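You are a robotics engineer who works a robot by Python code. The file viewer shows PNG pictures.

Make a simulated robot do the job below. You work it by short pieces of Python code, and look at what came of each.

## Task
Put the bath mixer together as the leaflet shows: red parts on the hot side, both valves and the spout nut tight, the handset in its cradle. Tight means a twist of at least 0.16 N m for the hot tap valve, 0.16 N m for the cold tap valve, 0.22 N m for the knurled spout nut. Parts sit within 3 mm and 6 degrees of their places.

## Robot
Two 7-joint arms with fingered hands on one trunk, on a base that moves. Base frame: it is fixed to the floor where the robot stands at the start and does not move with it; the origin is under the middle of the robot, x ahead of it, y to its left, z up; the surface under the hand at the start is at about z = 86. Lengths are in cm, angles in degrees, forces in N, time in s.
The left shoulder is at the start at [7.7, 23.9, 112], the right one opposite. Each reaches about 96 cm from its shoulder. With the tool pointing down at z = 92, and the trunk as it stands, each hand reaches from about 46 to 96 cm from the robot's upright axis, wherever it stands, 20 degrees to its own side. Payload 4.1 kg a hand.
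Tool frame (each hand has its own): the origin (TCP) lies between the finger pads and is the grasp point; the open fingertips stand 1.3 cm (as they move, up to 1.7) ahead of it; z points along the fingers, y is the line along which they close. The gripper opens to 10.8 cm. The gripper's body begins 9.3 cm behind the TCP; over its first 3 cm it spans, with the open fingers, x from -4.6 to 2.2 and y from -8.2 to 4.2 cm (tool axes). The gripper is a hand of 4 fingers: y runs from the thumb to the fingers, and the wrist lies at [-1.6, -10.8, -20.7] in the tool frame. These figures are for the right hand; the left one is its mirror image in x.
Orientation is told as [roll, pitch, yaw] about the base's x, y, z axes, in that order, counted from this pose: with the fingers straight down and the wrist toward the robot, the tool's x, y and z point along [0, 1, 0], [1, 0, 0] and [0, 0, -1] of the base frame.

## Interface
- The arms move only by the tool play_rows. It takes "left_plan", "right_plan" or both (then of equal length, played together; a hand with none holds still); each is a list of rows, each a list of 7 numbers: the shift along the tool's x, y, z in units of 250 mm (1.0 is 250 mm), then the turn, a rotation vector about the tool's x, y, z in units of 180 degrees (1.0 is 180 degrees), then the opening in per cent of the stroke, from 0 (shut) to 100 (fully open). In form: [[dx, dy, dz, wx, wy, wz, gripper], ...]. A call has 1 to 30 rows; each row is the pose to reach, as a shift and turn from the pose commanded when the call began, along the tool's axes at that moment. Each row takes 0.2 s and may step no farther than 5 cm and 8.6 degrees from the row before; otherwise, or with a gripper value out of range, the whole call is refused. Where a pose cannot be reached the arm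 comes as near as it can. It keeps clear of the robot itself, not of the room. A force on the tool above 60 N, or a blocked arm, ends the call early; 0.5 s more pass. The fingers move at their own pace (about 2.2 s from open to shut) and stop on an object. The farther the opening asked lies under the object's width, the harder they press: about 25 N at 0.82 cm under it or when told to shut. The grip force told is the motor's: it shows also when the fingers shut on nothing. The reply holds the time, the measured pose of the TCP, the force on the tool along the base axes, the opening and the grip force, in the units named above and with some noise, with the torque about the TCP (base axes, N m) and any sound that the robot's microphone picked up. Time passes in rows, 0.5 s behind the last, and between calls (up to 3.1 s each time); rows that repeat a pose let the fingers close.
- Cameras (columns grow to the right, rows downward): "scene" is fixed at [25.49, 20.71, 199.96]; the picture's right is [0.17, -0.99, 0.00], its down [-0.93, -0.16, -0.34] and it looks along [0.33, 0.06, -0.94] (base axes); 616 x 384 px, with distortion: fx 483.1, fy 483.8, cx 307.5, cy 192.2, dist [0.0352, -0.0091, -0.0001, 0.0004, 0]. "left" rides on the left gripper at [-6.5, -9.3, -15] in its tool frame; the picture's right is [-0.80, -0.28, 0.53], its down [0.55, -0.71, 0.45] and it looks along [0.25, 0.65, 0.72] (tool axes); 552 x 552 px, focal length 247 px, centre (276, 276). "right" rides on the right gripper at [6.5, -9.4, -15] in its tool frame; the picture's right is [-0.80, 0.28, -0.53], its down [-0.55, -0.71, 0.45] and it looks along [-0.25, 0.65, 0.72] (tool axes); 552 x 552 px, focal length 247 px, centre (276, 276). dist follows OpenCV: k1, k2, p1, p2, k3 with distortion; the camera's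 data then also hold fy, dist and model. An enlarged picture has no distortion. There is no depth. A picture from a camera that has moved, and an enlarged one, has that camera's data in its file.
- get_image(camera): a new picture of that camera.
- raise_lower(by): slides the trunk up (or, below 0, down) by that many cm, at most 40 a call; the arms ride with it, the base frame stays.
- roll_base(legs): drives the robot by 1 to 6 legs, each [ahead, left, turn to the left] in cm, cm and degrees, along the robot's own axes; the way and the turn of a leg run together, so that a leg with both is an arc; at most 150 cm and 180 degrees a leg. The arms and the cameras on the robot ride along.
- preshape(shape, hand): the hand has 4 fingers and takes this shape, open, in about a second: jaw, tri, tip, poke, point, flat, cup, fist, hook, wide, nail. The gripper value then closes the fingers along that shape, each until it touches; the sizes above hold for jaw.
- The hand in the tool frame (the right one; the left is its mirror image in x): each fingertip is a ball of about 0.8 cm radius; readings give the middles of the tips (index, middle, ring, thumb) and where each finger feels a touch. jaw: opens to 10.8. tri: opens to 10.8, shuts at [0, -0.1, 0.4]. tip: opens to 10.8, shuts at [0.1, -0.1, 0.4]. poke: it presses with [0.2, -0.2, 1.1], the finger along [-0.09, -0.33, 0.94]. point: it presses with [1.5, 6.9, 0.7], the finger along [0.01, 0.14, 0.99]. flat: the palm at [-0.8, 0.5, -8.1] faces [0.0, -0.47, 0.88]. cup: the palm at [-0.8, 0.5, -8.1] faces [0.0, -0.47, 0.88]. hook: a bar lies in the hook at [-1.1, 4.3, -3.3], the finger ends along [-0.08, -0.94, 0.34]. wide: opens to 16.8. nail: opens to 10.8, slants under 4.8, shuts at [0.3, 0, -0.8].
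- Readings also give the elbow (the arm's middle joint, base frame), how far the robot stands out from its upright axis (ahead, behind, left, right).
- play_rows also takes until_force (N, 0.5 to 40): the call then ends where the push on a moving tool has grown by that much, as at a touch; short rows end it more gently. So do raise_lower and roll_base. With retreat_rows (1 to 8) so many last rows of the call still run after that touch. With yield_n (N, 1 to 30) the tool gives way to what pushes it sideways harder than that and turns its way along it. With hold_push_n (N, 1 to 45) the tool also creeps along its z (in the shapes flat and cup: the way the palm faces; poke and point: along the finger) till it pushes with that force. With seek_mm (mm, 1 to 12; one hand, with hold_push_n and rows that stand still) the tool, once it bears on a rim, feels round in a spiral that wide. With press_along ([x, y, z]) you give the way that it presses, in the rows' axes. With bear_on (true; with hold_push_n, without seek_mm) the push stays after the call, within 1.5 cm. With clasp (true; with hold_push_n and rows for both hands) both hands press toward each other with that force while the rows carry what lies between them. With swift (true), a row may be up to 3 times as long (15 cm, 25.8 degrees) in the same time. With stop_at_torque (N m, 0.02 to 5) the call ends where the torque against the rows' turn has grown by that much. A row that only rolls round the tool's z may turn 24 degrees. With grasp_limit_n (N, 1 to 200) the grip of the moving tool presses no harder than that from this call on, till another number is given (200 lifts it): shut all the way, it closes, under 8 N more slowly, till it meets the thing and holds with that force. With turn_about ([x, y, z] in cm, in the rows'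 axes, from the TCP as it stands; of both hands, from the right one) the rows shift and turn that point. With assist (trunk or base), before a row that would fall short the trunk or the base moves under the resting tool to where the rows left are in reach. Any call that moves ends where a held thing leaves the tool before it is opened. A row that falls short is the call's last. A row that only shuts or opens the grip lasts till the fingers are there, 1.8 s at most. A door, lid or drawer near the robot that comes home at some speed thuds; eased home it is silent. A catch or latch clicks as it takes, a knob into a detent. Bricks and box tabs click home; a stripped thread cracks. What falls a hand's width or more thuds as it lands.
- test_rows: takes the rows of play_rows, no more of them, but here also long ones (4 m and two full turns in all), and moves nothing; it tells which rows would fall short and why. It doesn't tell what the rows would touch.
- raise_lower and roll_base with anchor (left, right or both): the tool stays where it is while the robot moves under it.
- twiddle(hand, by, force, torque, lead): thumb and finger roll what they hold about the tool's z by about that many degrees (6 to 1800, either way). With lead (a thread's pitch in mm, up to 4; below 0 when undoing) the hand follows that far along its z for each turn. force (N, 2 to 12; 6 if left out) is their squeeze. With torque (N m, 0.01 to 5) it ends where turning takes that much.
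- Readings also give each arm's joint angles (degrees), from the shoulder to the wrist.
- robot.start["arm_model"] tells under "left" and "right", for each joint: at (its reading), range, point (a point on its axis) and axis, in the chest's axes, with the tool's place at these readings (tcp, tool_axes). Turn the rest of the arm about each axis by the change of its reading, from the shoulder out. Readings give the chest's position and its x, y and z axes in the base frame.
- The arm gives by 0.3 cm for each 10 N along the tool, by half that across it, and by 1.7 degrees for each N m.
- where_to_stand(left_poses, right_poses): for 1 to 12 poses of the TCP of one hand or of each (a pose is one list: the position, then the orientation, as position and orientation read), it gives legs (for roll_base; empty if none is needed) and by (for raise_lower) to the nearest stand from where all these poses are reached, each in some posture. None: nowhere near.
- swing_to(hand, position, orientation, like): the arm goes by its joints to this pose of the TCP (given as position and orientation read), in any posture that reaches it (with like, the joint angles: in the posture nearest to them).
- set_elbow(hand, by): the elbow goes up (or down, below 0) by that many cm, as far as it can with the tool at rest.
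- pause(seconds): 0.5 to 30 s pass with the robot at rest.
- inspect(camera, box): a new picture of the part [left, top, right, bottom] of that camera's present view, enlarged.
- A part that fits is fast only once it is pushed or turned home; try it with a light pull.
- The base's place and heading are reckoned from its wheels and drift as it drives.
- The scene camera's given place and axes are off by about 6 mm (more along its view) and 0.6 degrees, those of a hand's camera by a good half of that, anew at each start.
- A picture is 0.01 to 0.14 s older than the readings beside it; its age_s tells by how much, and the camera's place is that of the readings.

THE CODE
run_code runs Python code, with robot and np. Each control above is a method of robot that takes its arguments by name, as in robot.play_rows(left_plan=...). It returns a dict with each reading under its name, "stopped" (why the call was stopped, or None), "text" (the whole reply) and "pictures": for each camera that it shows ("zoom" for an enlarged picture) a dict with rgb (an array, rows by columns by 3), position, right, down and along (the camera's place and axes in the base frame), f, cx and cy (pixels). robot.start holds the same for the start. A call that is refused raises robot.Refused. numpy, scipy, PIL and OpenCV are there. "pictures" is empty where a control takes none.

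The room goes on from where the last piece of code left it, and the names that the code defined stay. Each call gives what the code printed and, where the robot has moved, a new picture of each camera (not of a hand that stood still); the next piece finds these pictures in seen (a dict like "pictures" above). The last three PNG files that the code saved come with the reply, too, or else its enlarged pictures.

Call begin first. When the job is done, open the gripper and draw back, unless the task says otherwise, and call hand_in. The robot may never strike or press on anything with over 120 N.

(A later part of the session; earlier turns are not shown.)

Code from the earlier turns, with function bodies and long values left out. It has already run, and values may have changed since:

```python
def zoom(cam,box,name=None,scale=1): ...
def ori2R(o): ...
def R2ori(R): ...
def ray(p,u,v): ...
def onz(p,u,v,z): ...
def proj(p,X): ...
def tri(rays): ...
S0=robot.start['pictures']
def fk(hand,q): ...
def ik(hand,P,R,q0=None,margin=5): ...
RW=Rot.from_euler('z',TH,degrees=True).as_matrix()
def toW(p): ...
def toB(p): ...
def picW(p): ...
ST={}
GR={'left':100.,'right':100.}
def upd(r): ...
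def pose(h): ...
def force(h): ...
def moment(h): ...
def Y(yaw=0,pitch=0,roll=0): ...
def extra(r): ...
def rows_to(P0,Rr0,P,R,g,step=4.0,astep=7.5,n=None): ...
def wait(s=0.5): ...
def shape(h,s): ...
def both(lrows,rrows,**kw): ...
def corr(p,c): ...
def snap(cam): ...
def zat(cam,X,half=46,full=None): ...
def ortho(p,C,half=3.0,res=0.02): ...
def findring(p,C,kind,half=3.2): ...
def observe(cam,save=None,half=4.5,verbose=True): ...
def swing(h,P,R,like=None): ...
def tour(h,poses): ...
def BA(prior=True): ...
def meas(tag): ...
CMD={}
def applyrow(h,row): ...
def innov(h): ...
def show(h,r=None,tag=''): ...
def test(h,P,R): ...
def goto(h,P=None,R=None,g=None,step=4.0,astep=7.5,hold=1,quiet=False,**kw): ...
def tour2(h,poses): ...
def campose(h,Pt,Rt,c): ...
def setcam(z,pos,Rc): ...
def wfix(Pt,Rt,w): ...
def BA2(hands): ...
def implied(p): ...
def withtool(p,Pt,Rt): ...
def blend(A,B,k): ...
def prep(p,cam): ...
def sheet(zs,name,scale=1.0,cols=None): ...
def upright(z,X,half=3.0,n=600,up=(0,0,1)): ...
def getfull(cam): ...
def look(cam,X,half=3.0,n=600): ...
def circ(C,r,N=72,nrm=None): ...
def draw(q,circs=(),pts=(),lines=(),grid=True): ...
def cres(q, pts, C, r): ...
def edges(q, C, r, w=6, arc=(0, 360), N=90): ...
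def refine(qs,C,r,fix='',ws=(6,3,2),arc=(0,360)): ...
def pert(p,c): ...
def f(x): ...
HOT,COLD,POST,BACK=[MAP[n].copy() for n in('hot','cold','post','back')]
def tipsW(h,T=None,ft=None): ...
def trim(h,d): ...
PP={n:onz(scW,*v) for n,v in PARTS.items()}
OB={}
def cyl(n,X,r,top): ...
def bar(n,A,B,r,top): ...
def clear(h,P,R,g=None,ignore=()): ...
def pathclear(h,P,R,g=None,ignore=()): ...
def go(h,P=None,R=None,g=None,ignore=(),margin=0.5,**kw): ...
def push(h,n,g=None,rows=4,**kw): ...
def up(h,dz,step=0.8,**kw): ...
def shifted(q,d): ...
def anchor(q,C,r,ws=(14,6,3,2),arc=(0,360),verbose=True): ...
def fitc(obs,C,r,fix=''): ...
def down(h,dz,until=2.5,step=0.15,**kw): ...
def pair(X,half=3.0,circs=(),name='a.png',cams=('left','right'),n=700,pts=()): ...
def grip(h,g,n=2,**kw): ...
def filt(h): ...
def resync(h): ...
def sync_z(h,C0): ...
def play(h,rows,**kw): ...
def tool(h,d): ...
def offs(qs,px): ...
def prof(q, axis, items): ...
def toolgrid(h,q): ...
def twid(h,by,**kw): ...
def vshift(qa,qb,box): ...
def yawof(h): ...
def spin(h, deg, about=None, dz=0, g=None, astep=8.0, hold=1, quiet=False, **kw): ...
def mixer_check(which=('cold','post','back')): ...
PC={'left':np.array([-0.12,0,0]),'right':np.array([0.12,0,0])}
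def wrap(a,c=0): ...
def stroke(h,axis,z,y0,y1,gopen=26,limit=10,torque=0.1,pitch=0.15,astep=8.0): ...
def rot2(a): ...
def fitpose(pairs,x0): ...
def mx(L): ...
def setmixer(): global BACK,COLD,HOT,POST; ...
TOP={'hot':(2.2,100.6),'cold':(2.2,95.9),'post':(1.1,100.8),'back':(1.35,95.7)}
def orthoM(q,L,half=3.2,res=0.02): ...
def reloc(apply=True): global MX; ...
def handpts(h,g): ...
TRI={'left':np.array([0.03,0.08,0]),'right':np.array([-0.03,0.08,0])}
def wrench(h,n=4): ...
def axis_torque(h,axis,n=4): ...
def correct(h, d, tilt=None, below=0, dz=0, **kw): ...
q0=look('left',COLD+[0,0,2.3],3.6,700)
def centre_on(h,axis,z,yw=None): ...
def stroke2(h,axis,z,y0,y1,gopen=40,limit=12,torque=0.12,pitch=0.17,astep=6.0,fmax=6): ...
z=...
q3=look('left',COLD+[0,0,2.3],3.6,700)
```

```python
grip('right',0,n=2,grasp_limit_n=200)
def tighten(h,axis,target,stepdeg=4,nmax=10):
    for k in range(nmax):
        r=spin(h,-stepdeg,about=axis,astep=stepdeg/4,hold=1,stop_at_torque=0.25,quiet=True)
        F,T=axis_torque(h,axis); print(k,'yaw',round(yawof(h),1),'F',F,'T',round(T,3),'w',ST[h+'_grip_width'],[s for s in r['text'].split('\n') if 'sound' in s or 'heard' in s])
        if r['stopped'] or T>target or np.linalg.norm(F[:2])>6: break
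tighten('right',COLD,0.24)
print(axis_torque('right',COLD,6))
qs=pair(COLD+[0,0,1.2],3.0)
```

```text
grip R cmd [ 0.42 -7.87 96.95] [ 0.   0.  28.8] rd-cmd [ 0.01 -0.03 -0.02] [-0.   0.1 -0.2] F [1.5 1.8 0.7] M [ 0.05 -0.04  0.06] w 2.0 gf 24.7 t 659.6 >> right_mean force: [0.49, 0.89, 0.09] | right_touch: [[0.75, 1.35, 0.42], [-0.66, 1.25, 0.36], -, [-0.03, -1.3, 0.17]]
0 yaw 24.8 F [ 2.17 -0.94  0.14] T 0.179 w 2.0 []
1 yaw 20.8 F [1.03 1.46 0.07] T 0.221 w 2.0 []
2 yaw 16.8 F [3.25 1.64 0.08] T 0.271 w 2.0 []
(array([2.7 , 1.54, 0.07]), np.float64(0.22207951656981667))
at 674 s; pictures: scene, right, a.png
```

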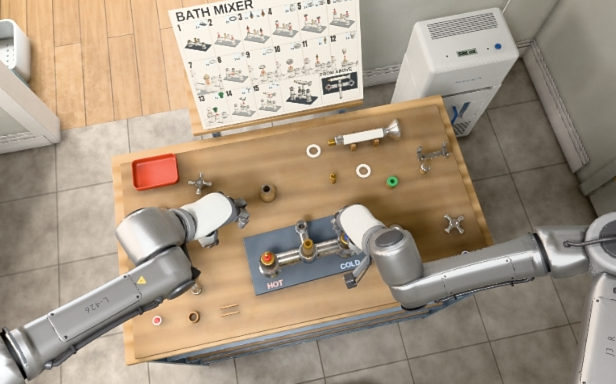

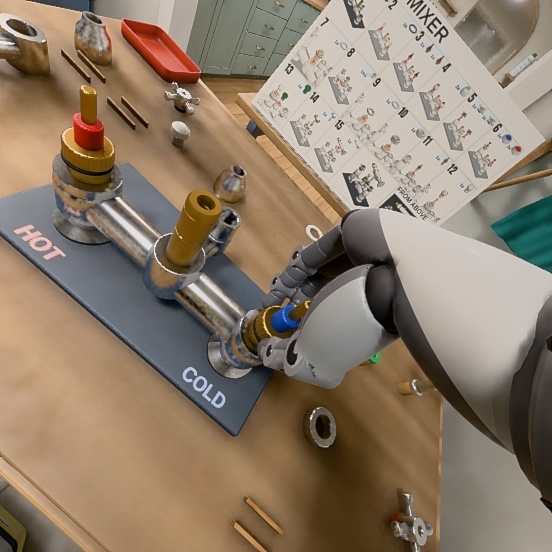

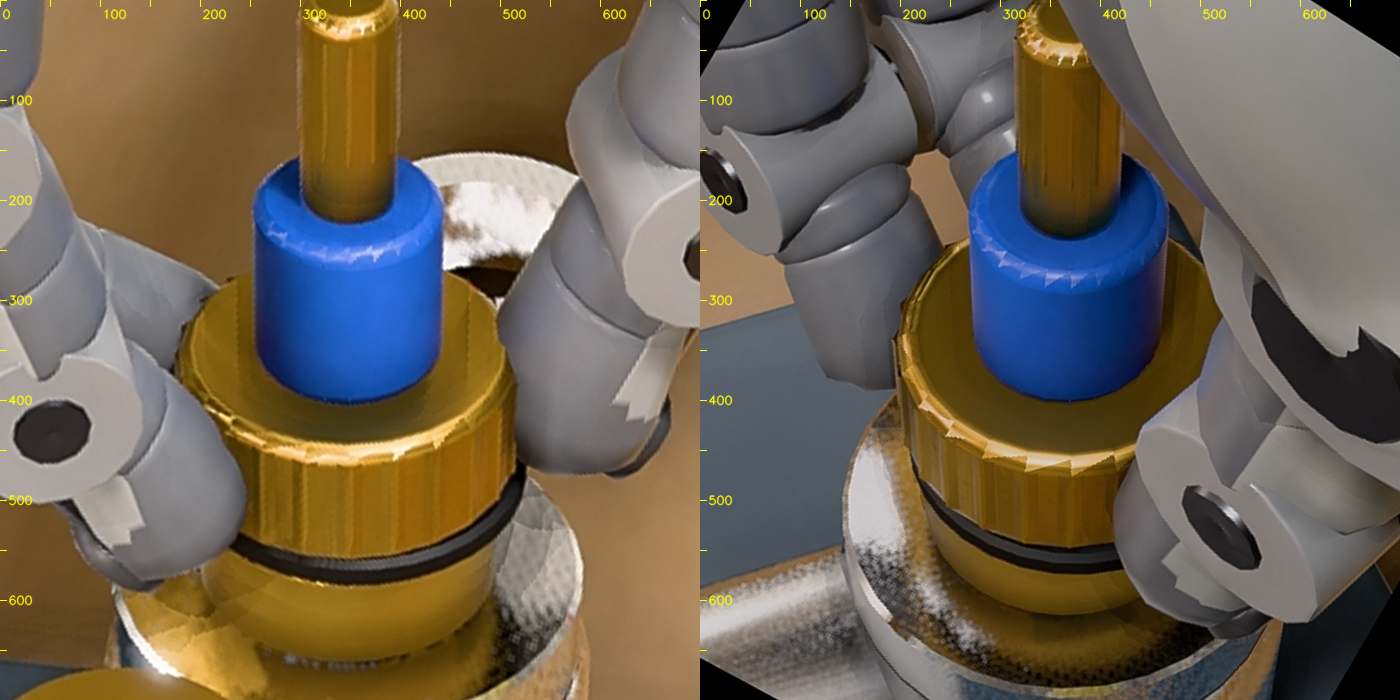

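```python
tighten('right',COLD,0.1,stepdeg=3,nmax=1)
print(axis_torque('right',COLD,6))
grip('right',42,n=2)
up('right',9,step=1.5,until_force=5,quiet=True)
TOP['cold']=(2.2,100.8); TOP['hot']=(2.2,100.8); setmixer()
go('right',[12,-12,106],Y(45),hold=2)
go('left',[14,28,104],Y(-15),hold=2); wait()
reloc()
V={}
for h,n in(('left','shr1'),('right','shr1'),('scene','shr1'),('left','shr2'),('right','shr2'),('scene','shr2')): V[h,n]=look(h,np.r_[PP[n][:2],89.5],3.5,500)
sheet([draw(v) for v in V.values()],'a.png',1,3)
```

```text
0 yaw 13.8 F [3.76 1.16 0.02] T 0.262 w 1.95 []
(array([3.7 , 1.15, 0.1 ]), np.float64(0.20915106503578493))
grip R cmd [ 0.36 -7.88 96.95] [ 0.   0.  13.8] rd-cmd [-0.17  0.15 -0.07] [ 0.2  0.  -0. ] F [-0.3  0.8  0.3] M [ 0.01 -0.    0.02] w 4.66 gf 0.1 t 682.0 >> right_mean force: [1.3, 0.72, -0.26]
 R cmd [ 11.97 -12.   106.05] [-0. -0. 45.] rd-cmd [-0.06 -0.    0.09] [ 0.1 -0.3 -0. ] F [-0.3 -0.1  0.4] M [-0.04  0.01  0.  ] w 4.71 gf 0.1 t 687.6 >> right_mean force: [0.36, 0.11, -0.61]
 L cmd [ 14.01  28.01 104.  ] [ -0.   0. -15.] rd-cmd [0.04 0.1  0.01] [-0.1  0.2 -0.1] F [-0.2  0.1  0.3] M [0.01 0.01 0.  ] w 4.53 gf 0.0 t 689.9 >> left_mean force: [0.24, 0.07, -0.21]
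  mark H moved [-0.013, -0.023] 1.0
  mark C moved [-0.03, -0.023] 1.0
  mixer [-0.28, 1.305, 3.669]
at 690 s; pictures: scene, right, left, a.png
```

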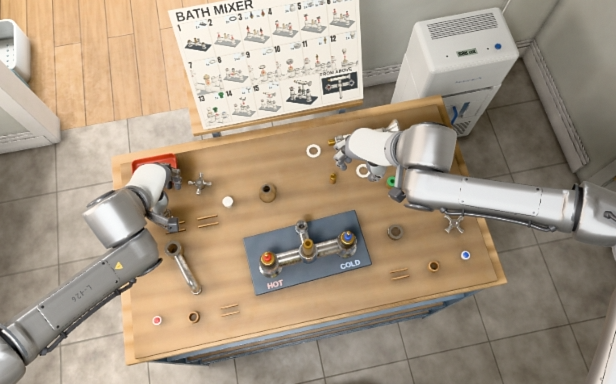

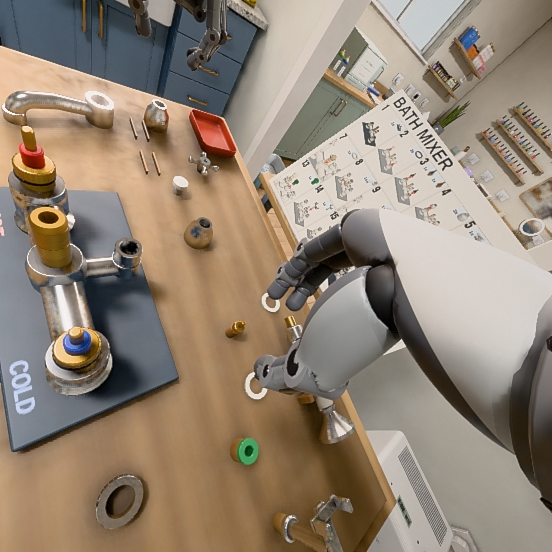

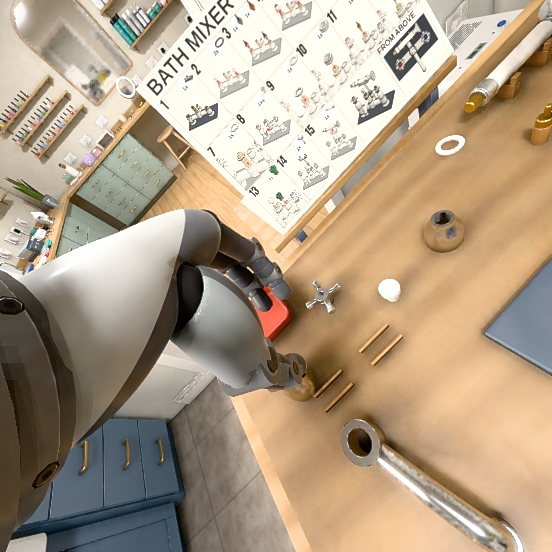

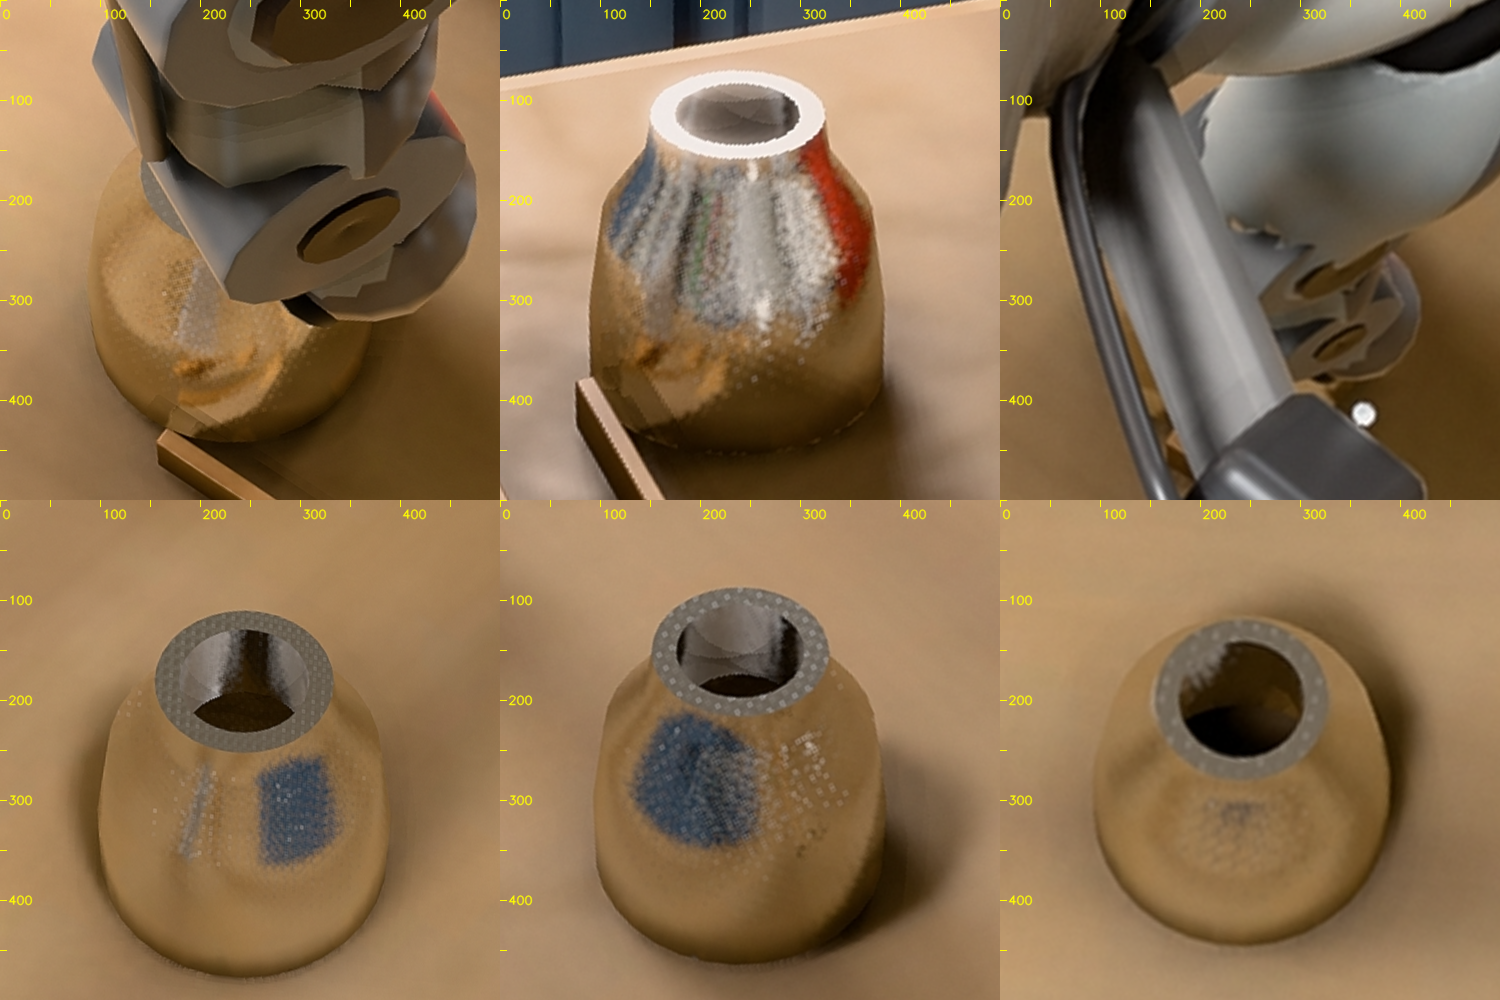

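```python
C,r,e=fitc([(V['left','shr2'],[(156,181),(333,181),(245,110),(245,252)]),(V['right','shr2'],[(152,151),(329,151),(241,87),(241,216)]),(V['scene','shr2'],[(154,198),(328,198),(241,118),(241,278)])],np.r_[PP['shr2'][:2],91.5],1.2); print('shr2 top',C,r,e)
C2,r,e=fitc([(V['scene','shr2'],[(154,198),(328,198),(241,118),(241,278)])],C,1.2,fix='z'); print('scene only',C2,r); SH2=C2.copy()
prof(V['right','shr2'],C,dict(foot=(97,385,464),top=(152,329,216),hole=(177,303,197)))
C,r,e=fitc([(V['right','shr1'],[(150,114),(326,114),(238,70),(238,159)])],np.r_[PP['shr1'][:2],SH2[2]],1.2,fix='z'); print('shr1 top',C,r,e)
s0=prep(S0['scene'],'scene')
print(onz(s0,157,211,SH2[2]))
for n,(a,b) in dict(railA=((164.5,225.5),(184,221.5)),railB=((165.5,233),(185,229.5)),railC=((197.5,219),(216.5,215)),railD=((198,226.5),(218,222.5)),railE=((219.5,308.3),(238,304.5)),railF=((220.5,315.5),(239,311.8)),railG=((391.5,270),(408,266.3)),railH=((393.3,276.8),(410,273.3))).items():
    A=onz(s0,*a,87.7);B=onz(s0,*b,87.7); bar(n,A,B,0.25,87.8); print(n,A,B)
T=[onz(s0,u,v,88.8) for u,v in((133,160),(176,153),(179,180),(136,188))]; print(T)
for i in range(4): bar('tray%d'%i,T[i],T[(i+1)%4],0.4,89.2)
SH1=np.array([16.75,34.3,SH2[2]])
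for yw in(-60,-45,-30,-15,0): print(yw,clear('left',np.r_[SH1[:2],88.85],Y(yw),50,ignore=('shr1',)),test('left',np.r_[SH1[:2],88.85],Y(yw)).split('\n')[0])
for yw in(-15,0,15,30,45): print(yw,clear('right',np.r_[SH2[:2],88.85],Y(yw),50,ignore=('shr2',)),test('right',np.r_[SH2[:2],88.85],Y(yw)).split('\n')[0])
```

```text
shr2 top [17.3   8.16 91.42] 1.1948721493458385 0.017518742038807385
scene only [17.34  8.14 91.42] 1.1941569005761477
   foot z 87.19 r 2.101
   top z 91.42 r 1.198
   hole z 91.42 r 0.853
shr1 top [16.64 34.71 91.42] 1.2213027036970272 0.004286527891759308
[16.87 34.39 91.42]
railA [14.28 33.93 87.7 ] [14.35 29.2  87.7 ]
railB [12.35 33.86 87.7 ] [12.29 29.18 87.7 ]
railC [14.33 25.92 87.7 ] [14.43 21.25 87.7 ]
railD [12.42 26.01 87.7 ] [12.46 21.14 87.7 ]
railE [-7.82 23.41 87.7 ] [-7.81 19.16 87.7 ]
railF [-9.44 23.39 87.7 ] [-9.46 19.17 87.7 ]
railG [ -6.99 -17.12  87.7 ] [ -6.89 -21.11  87.7 ]
railH [ -8.61 -17.12  87.7 ] [ -8.57 -21.12  87.7 ]
[array([32.65, 39.84, 88.8 ]), array([32.46, 29.04, 88.8 ]), array([24.94, 29.05, 88.8 ]), array([24.91, 39.64, 88.8 ])]
-60 [(2.38, 'railA', 'index'), (3.13, 'crossB', 'index2'), (3.27, 'railB', 'thumb')] every row is in reach
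-45 [(1.79, 'railA', 'thumb'), (2.42, 'railB', 'thumb'), (3.15, 'crossB', 'index1')] every row is in reach
-30 [(1.17, 'railA', 'thumb'), (1.53, 'railB', 'thumb'), (2.83, 'tray2', 'fing')] every row is in reach
-15 [(0.59, 'railA', 'thumb'), (0.7, 'railB', 'thumb'), (2.37, 'spout', 'thumb2')] every row is in reach
0 [(0.13, 'railB', 'thumb'), (0.19, 'railA', 'thumb'), (1.23, 'spout', 'thumb2')] every row is in reach
-15 [(4.18, 'hot', 'wrist'), (5.52, 'back', 'palm'), (6.87, 'post', 'wrist')] every row is in reach
0 [(4.67, 'hot', 'wrist'), (5.15, 'back', 'palm'), (5.52, 'post', 'wrist')] every row is in reach
15 [(3.42, 'hot', 'cam'), (4.98, 'back', 'thumb2'), (5.14, 'post', 'wrist')] every row is in reach
30 [(3.02, 'hot', 'cam'), (4.84, 'back', 'thumb2'), (5.6, 'knob', 'index1')] every row is in reach
45 [(4.2, 'hot', 'cam'), (4.44, 'knob', 'index1'), (4.58, 'post', 'cam')] every row is in reach
at 690 s; pictures: scene
```

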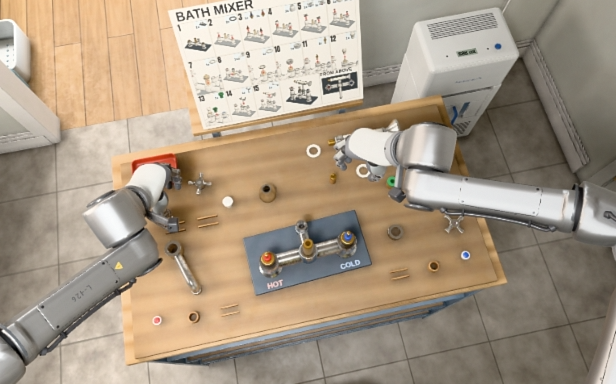

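```python
R=Y(-45); P=np.r_[SH1[:2],100]-R@TRI['left']
go('left',P+[0,0,3],R,g=53)
goto('left',np.r_[P[:2],93.2],step=2,hold=2); wait()
qs=pair(SH1-[0,0,1.0],4.5,[(SH1,1.2),(np.r_[SH1[:2],87.15],2.1)],pts=[CMD['left'][0]])
```

```text
L cmd [ 16.68  34.33 102.99] [ -0.   0. -45.] rd-cmd [ 0.08 -0.01 -0.08] [-0.1  0.3  0.3] F [-0.1 -0.8  0.2] M [-0.01 -0.01  0.  ] w 5.53 gf 0.1 t 691.8 
 L cmd [16.67 34.33 93.21] [ -0.   0. -45.] rd-cmd [-0.05 -0.01  0.12] [0.2 0.3 0.3] F [ 0.8 -0.4  0.6] M [-0.   -0.01 -0.01] w 5.53 gf 0.2 t 693.3 >> left_mean force: [-0.04, -0.14, -0.29]
at 694 s; pictures: scene, left, a.png
```

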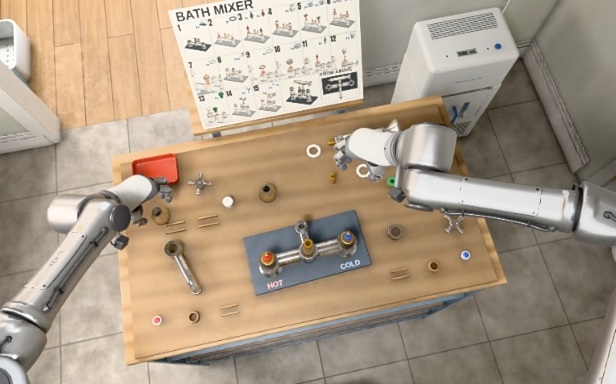

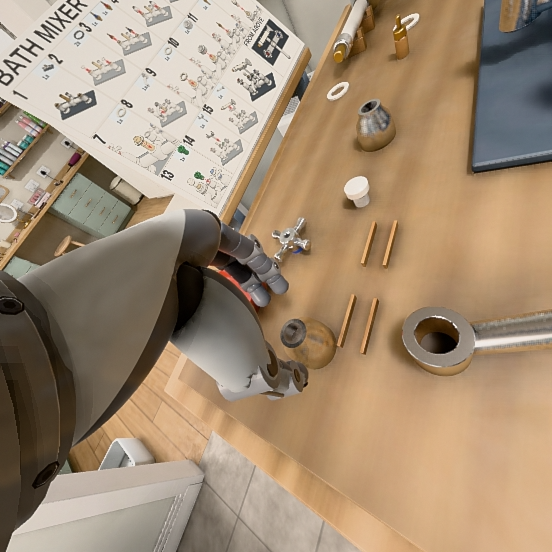

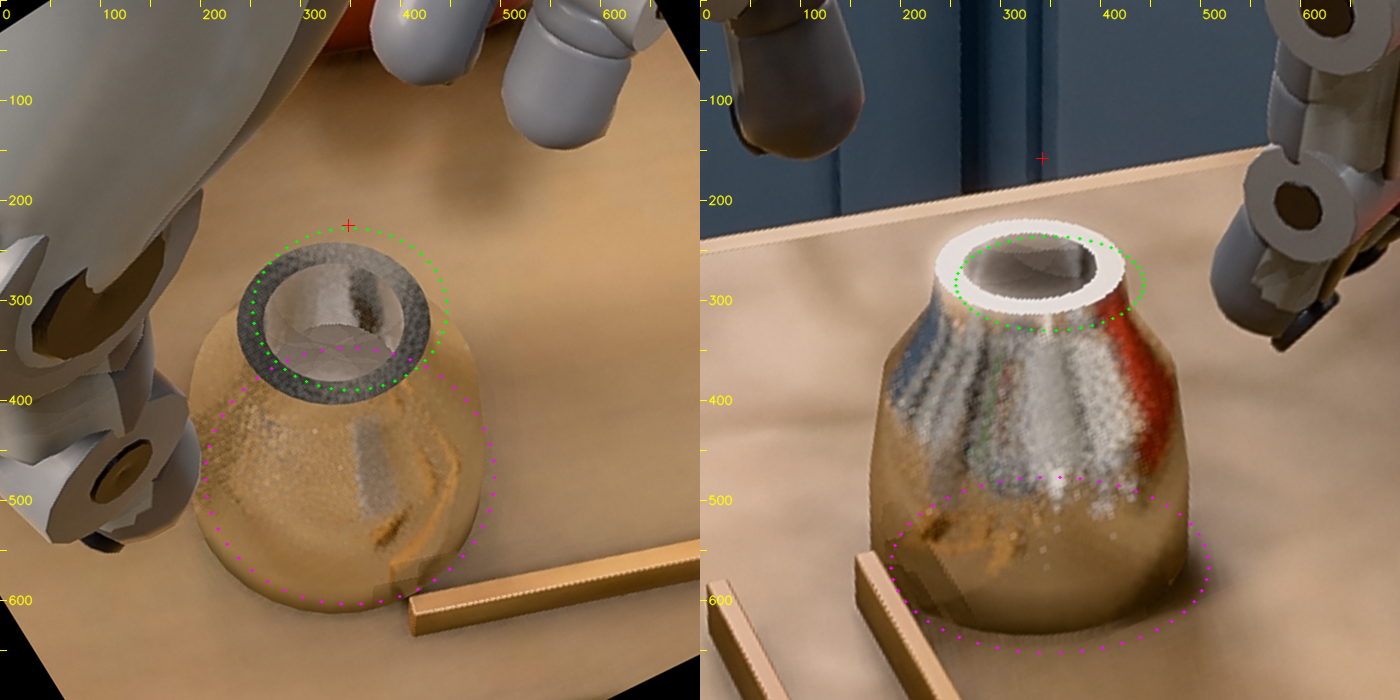

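```python
def seenat(q,box,z,r,ref=True):
    # box: (left,right,top,bottom) of a level circle in picture q; returns its centre in the hand's tracked frame
    l,rr,t,b=box; pts=[(l,(t+b)/2),(rr,(t+b)/2),((l+rr)/2,t),((l+rr)/2,b)]
    C=onz(q,(l+rr)/2,(t+b)/2,z); C,r2,e=fitc([(q,pts)],C,r,fix='z')
    if ref: C,r2,e=refine([q],C,r2,fix='z',ws=(3,2))
    h=q['cam']
    if h!='scene':
        Pt,Rt=q['T']; C=CMD[h][0]+CMD[h][1]@(Rt.T@(C-Pt))
    print('  seen',C,'r',round(r2,3),'res',round(e,4)); return C
SH1=seenat(qs[0],(237,430,242,405),91.42,1.2)
centre_on('left',SH1,92.5)
down('left',3.65,step=0.4)
grip('left',0,n=3,grasp_limit_n=10)
up('left',3,step=0.6,hold=2,until_force=8)
qs=pair(CMD['left'][0]+[0,0,0.5],4.5)
```

```text
seen [16.59 34.5  91.43] r 1.189 res 0.0028
down L cmd [16.52 34.52 88.85] [ -0.    0.  -44.9] rd-cmd [ 0.07 -0.12  0.  ] [0.2 0.3 0.2] F [-0.   1.  -0.6] M [ 0.02 -0.04  0.  ] w 5.53 gf 0.1 t 697.1 >> left_mean force: [0.3, -0.22, -0.34]
grip L cmd [16.52 34.52 88.85] [ -0.    0.  -44.9] rd-cmd [ 0.08 -0.11  0.02] [0.2 0.3 0.2] F [-0.5 -0.1  0.1] M [-0.03 -0.02  0.02] w 3.31 gf 8.0 t 699.4 >> left_mean force: [-0.11, -0.09, 0.12] | left_touch: [[-0.76, 1.83, 0.5], [0.73, 1.84, 0.49], -, [0.29, -2.01, 0.23]]
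 L cmd [16.52 34.51 91.85] [ -0.   0. -45.] rd-cmd [-0.02 -0.06  0.  ] [-0.   0.1 -0. ] F [ 0.1  0.8 -1.8] M [-0.02  0.03  0.01] w 3.26 gf 10.0 t 701.5 >> left_mean force: [0.42, -0.23, -0.21] | left_touch: [[-0.77, 1.84, 0.53], [0.65, 1.81, 0.53], -, [0.2, -1.96, 0.3]]
at 702 s; pictures: scene, left, a.png
```

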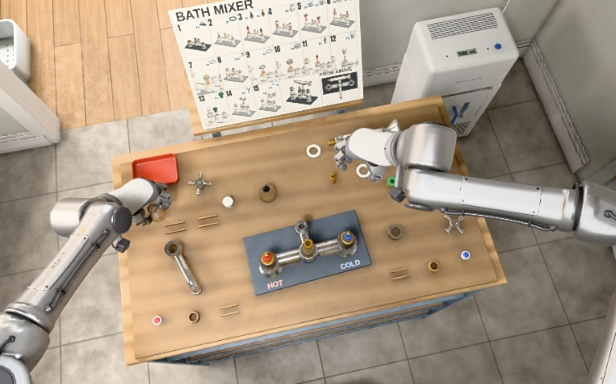

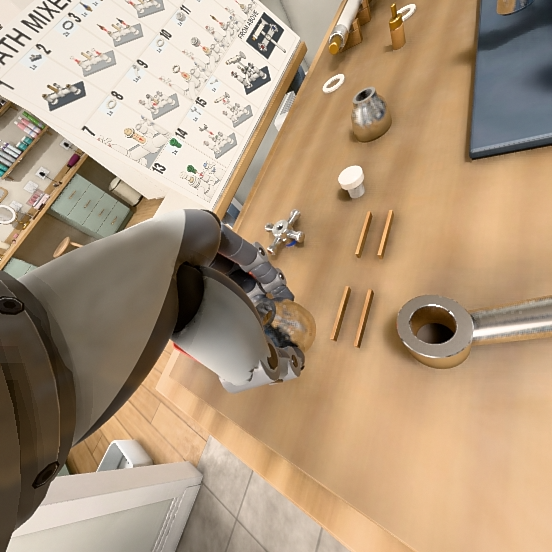

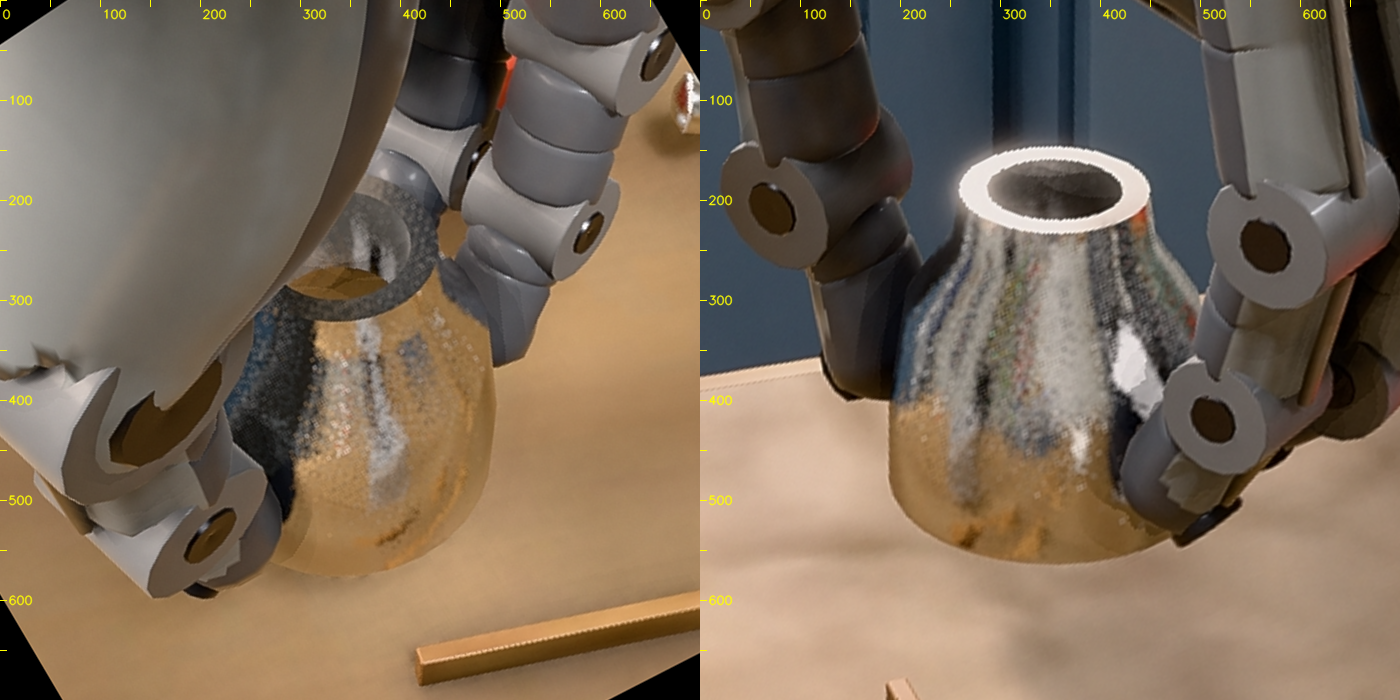

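```python
del OB['shr1']
up('left',106-CMD['left'][0][2],step=1.5,quiet=True)
go('right',[4,-15,107],Y(55),hold=1,quiet=True)
go('left',np.r_[HOT[:2],106]-Y(-25)@TRI['left'],Y(-25),step=2.0,astep=4)
goto('left',CMD['left'][0]-[0,0,3.0],step=0.8,hold=2); wait()
qs=pair(HOT+[0,0,5.0],6,n=800)
```

```text
L cmd [ -0.93  10.31 106.02] [  0.   0. -25.] rd-cmd [ 0.06 -0.08  0.16] [ 0.1  0.3 -0.2] F [ 0.3  0.7 -1.6] M [ 0.01 -0.01  0.02] w 3.12 gf 10.1 t 709.2 >> left_touch: [[-0.8, 1.81, 0.54], [0.61, 1.95, 0.48], -, [0.21, -1.96, 0.4]]
 L cmd [ -0.93  10.29 103.04] [  0.   0. -25.] rd-cmd [ 0.07 -0.16  0.21] [ 0.1  0.2 -0.3] F [-0.5  0.1 -0.6] M [ 0.02 -0.02  0.03] w 3.12 gf 9.8 t 710.9 >> left_mean force: [-0.02, 0.18, -0.68] | left_touch: [[-0.73, 1.79, 0.51], [0.61, 1.93, 0.53], -, [0.23, -2.02, 0.37]]
at 711 s; pictures: scene, right, left, a.png
```

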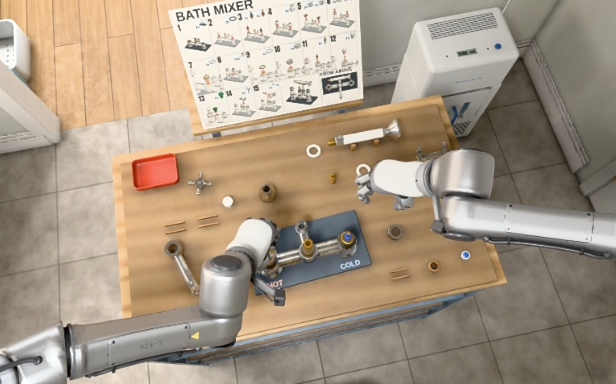

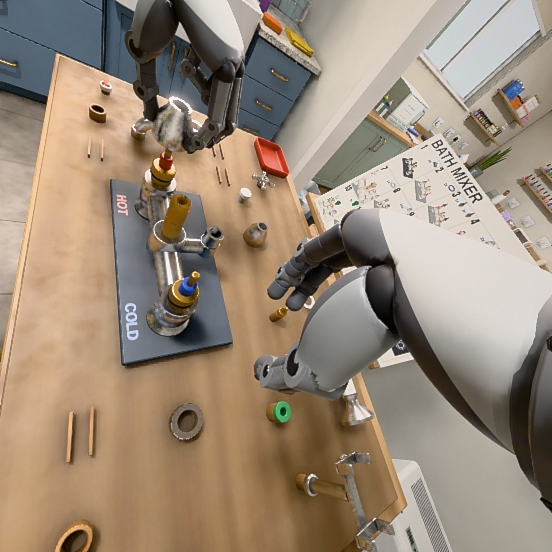

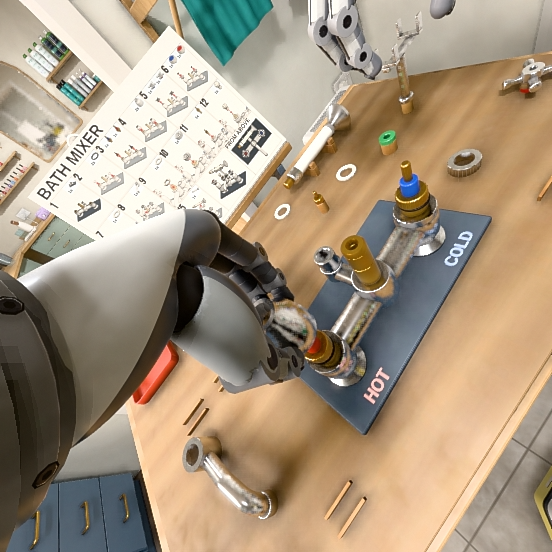

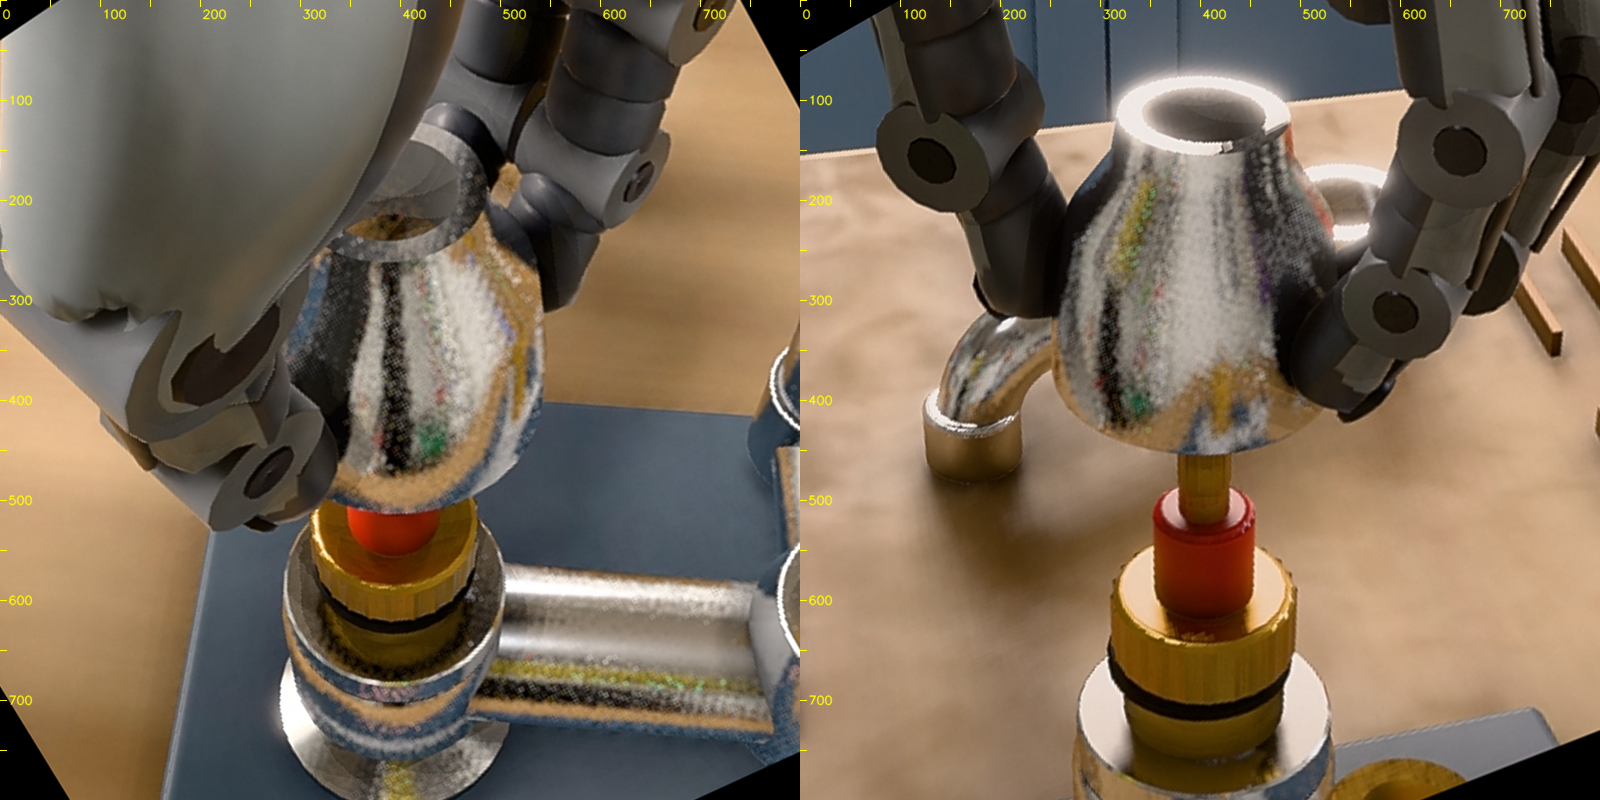

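```python
d=offs(qs,[3,-7]); t=offs(qs,[-5,7])/4.3; print(d,np.degrees(t))
correct('left',d,t*0.8,below=1.75,dz=-0.5)
down('left',3.3,step=0.3,until=3)
qs=pair(HOT+[0,0,2.0],5,n=800)
```

```text
[-0.12 -0.06  0.  ] [1.7  1.27 0.  ]
 L cmd [ -0.85  10.33 102.54] [  1.5  -0.8 -25. ] rd-cmd [ 0.02 -0.02  0.1 ] [-0.1  0.3 -0.1] F [ 0.5  0.2 -0.4] M [ 0.03  0.04 -0.03] w 3.23 gf 9.8 t 713.7 >> left_mean force: [0.04, 0.13, -0.46] | left_touch: [[-0.79, 1.81, 0.41], [0.75, 1.75, 0.47], -, [0.12, -1.99, 0.25]]
down L cmd [-0.85 10.33 99.24] [  1.5  -0.8 -25. ] rd-cmd [-0.    0.06  0.08] [-0.1  0.3 -0.1] F [ 0.1 -0.  -1.1] M [0.   0.   0.04] w 3.25 gf 9.9 t 716.8 >> left_mean force: [-0.24, 0.43, -0.29] | left_touch: [[-0.8, 1.75, 0.4], [0.64, 1.84, 0.45], -, [0.26, -1.94, 0.27]]
at 717 s; pictures: scene, left, a.png
```

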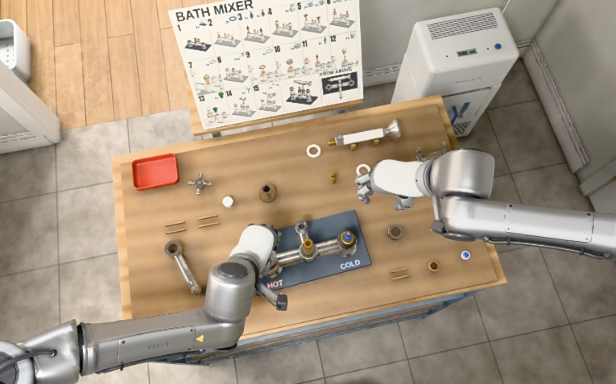

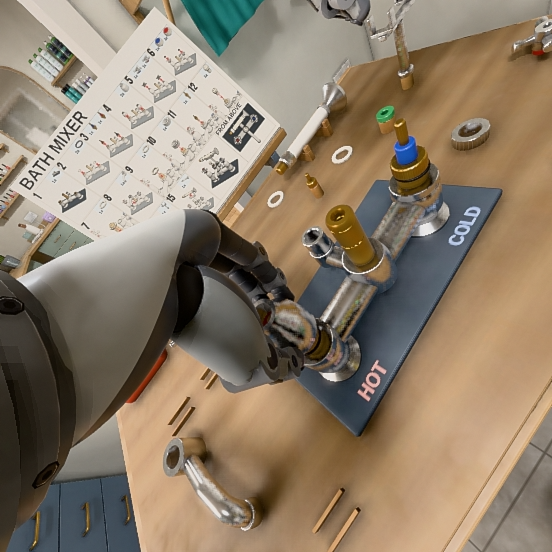

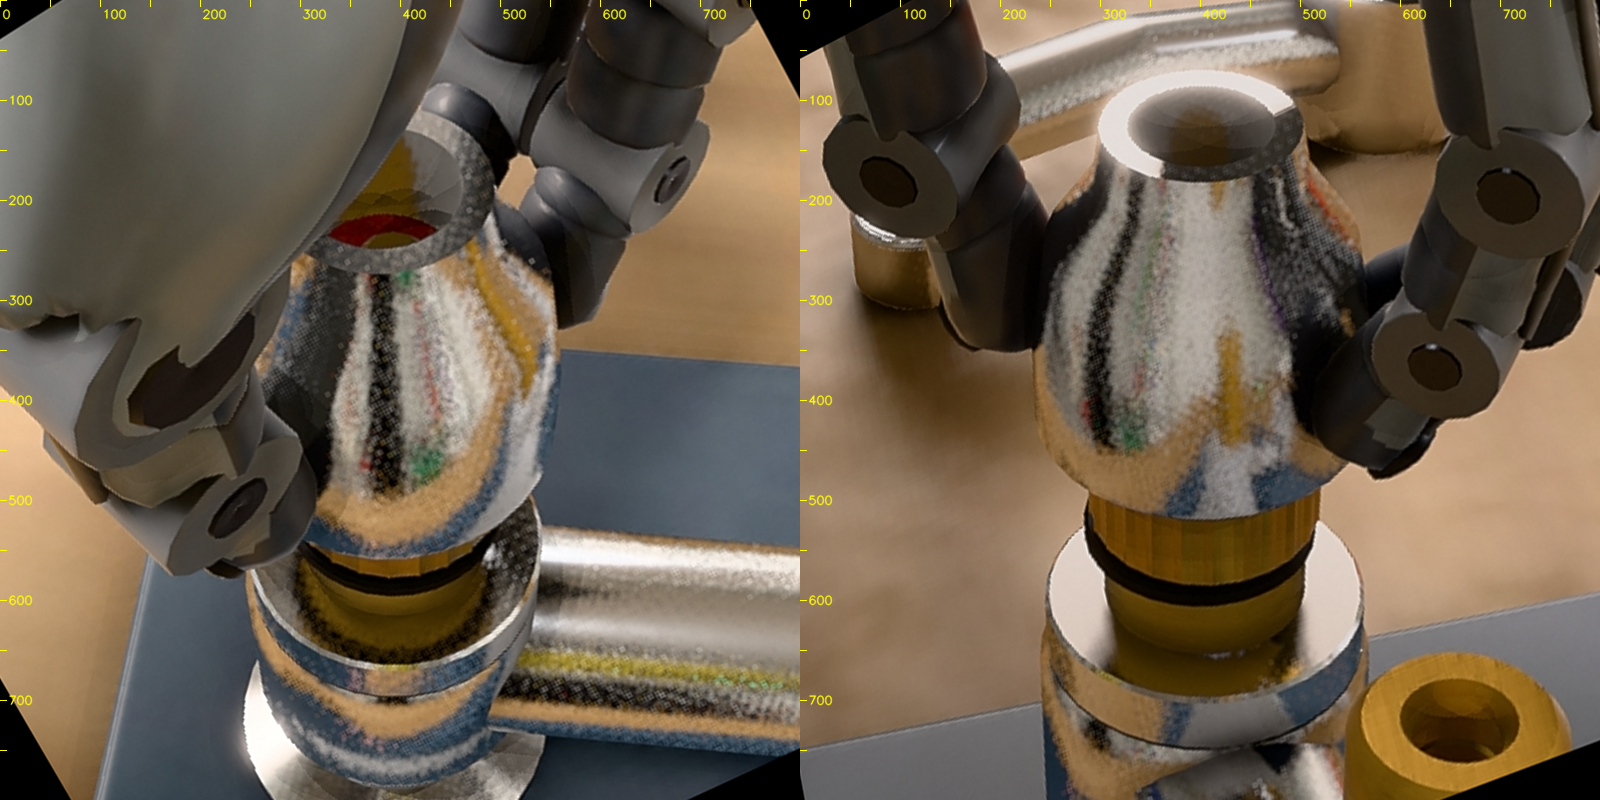

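```python
correct('left',offs(qs,[-8,-2]),quiet=True)
down('left',3.4,step=0.15,until=3)
qs=pair(HOT+[0,0,1.5],5,n=800)
```

```text
down L cmd [-0.84 10.23 96.39] [  1.5  -0.8 -25. ] rd-cmd [ 0.05 -0.13  0.  ] [-0.1  0.3 -0.1] F [0.2 0.7 0.5] M [0.03 0.05 0.01] w 3.23 gf 9.8 t 722.6 >> left_touch: [[-0.8, 1.85, 0.39], [0.61, 1.87, 0.57], -, [0.17, -2.06, 0.31]] | stopped in row 21 (left hand): the force on the tool changed by as much as was asked; the commanded pose now lies on the row's line, as far along as the tool got
at 723 s; pictures: scene, left, a.png
```

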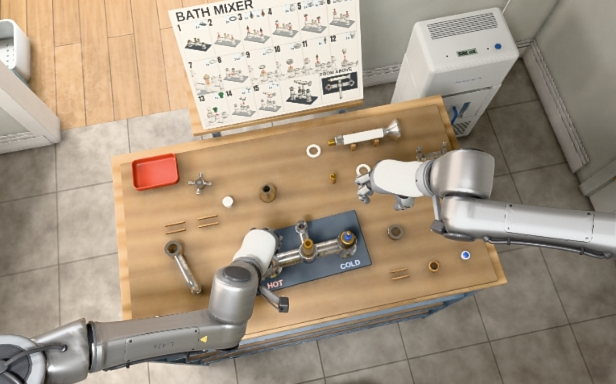

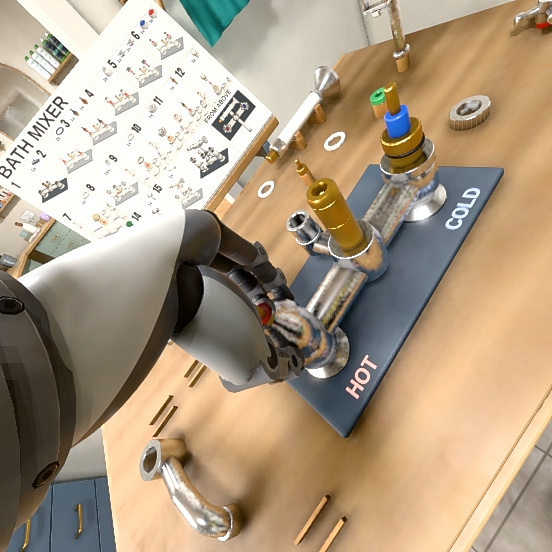

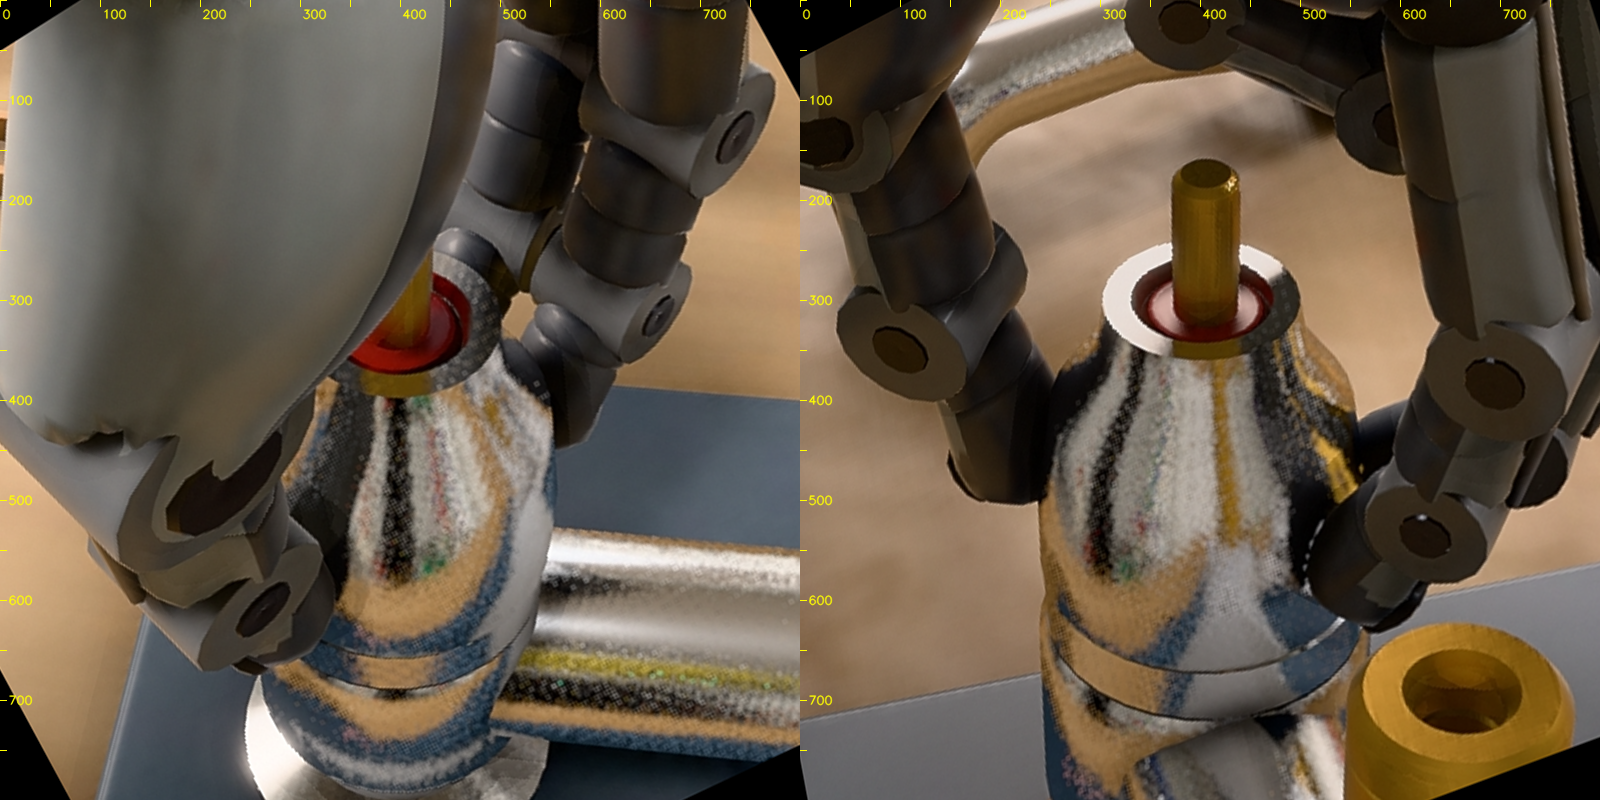

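```python
push('left',5,rows=5)
grip('left',53,n=2)
up('left',9,step=1.5,until_force=5,quiet=True)
go('left',[2,26,106],Y(-35),hold=2)
pair(HOT+[0,0,1.5],4.5,name='b.png')
R=Y(15); P=np.r_[SH2[:2],106]-R@TRI['right']
go('right',P,R,g=53)
go('right',np.r_[P[:2],93.2],step=2,hold=2,ignore=('shr2',)); wait()
qs=pair(SH2-[0,0,1.0],4.5,[(SH2,1.2),(np.r_[SH2[:2],87.15],2.1)],pts=[CMD['right'][0]])
```

```text
push L cmd [-0.84 10.23 96.36] [  1.5  -0.8 -25. ] rd-cmd [ 0.06 -0.16  0.  ] [-0.1  0.2 -0.2] F [-0.9  1.   4.9] M [0.02 0.   0.01] w 3.19 gf 9.8 t 724.1 >> left_mean force: [-0.21, 0.57, 3.5] | left_touch: [[-0.72, 1.72, 0.56], [0.64, 1.89, 0.31], -, [0.22, -2.04, 0.36]]
grip L cmd [-0.84 10.23 96.36] [  1.5  -0.8 -25. ] rd-cmd [ 0.07 -0.16  0.01] [-0.1  0.3 -0.1] F [-0.6  0.4 -0.1] M [-0.02  0.01  0.02] w 5.62 gf 0.0 t 726.1 >> left_mean force: [-0.08, 0.04, 0.45]
 L cmd [  2.01  26.   105.89] [  0.   0. -35.] rd-cmd [ 0.06  0.   -0.18] [-0.  0. -0.] F [0.6 0.1 0.1] M [-0.01  0.03  0.04] w 5.66 gf 0.1 t 731.9 >> left_mean force: [0.35, 0.73, -0.46]
 R cmd [ 17.23   8.15 106.03] [-0.  0. 15.] rd-cmd [-0.09 -0.    0.11] [-0.2  0.1 -0.1] F [-0.3 -0.2  0.5] M [0.01 0.04 0.03] w 5.61 gf 0.0 t 734.1 
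 R cmd [17.23  8.15 93.21] [-0.  0. 15.] rd-cmd [-0.12  0.01  0.03] [-0.3  0.1 -0.1] F [-0.6 -0.3 -0.9] M [-0.02 -0.05  0.04] w 5.61 gf 0.1 t 736.2 >> right_mean force: [0.01, 0.08, -0.33]
at 737 s; pictures: scene, right, left, b.png, a.png
```

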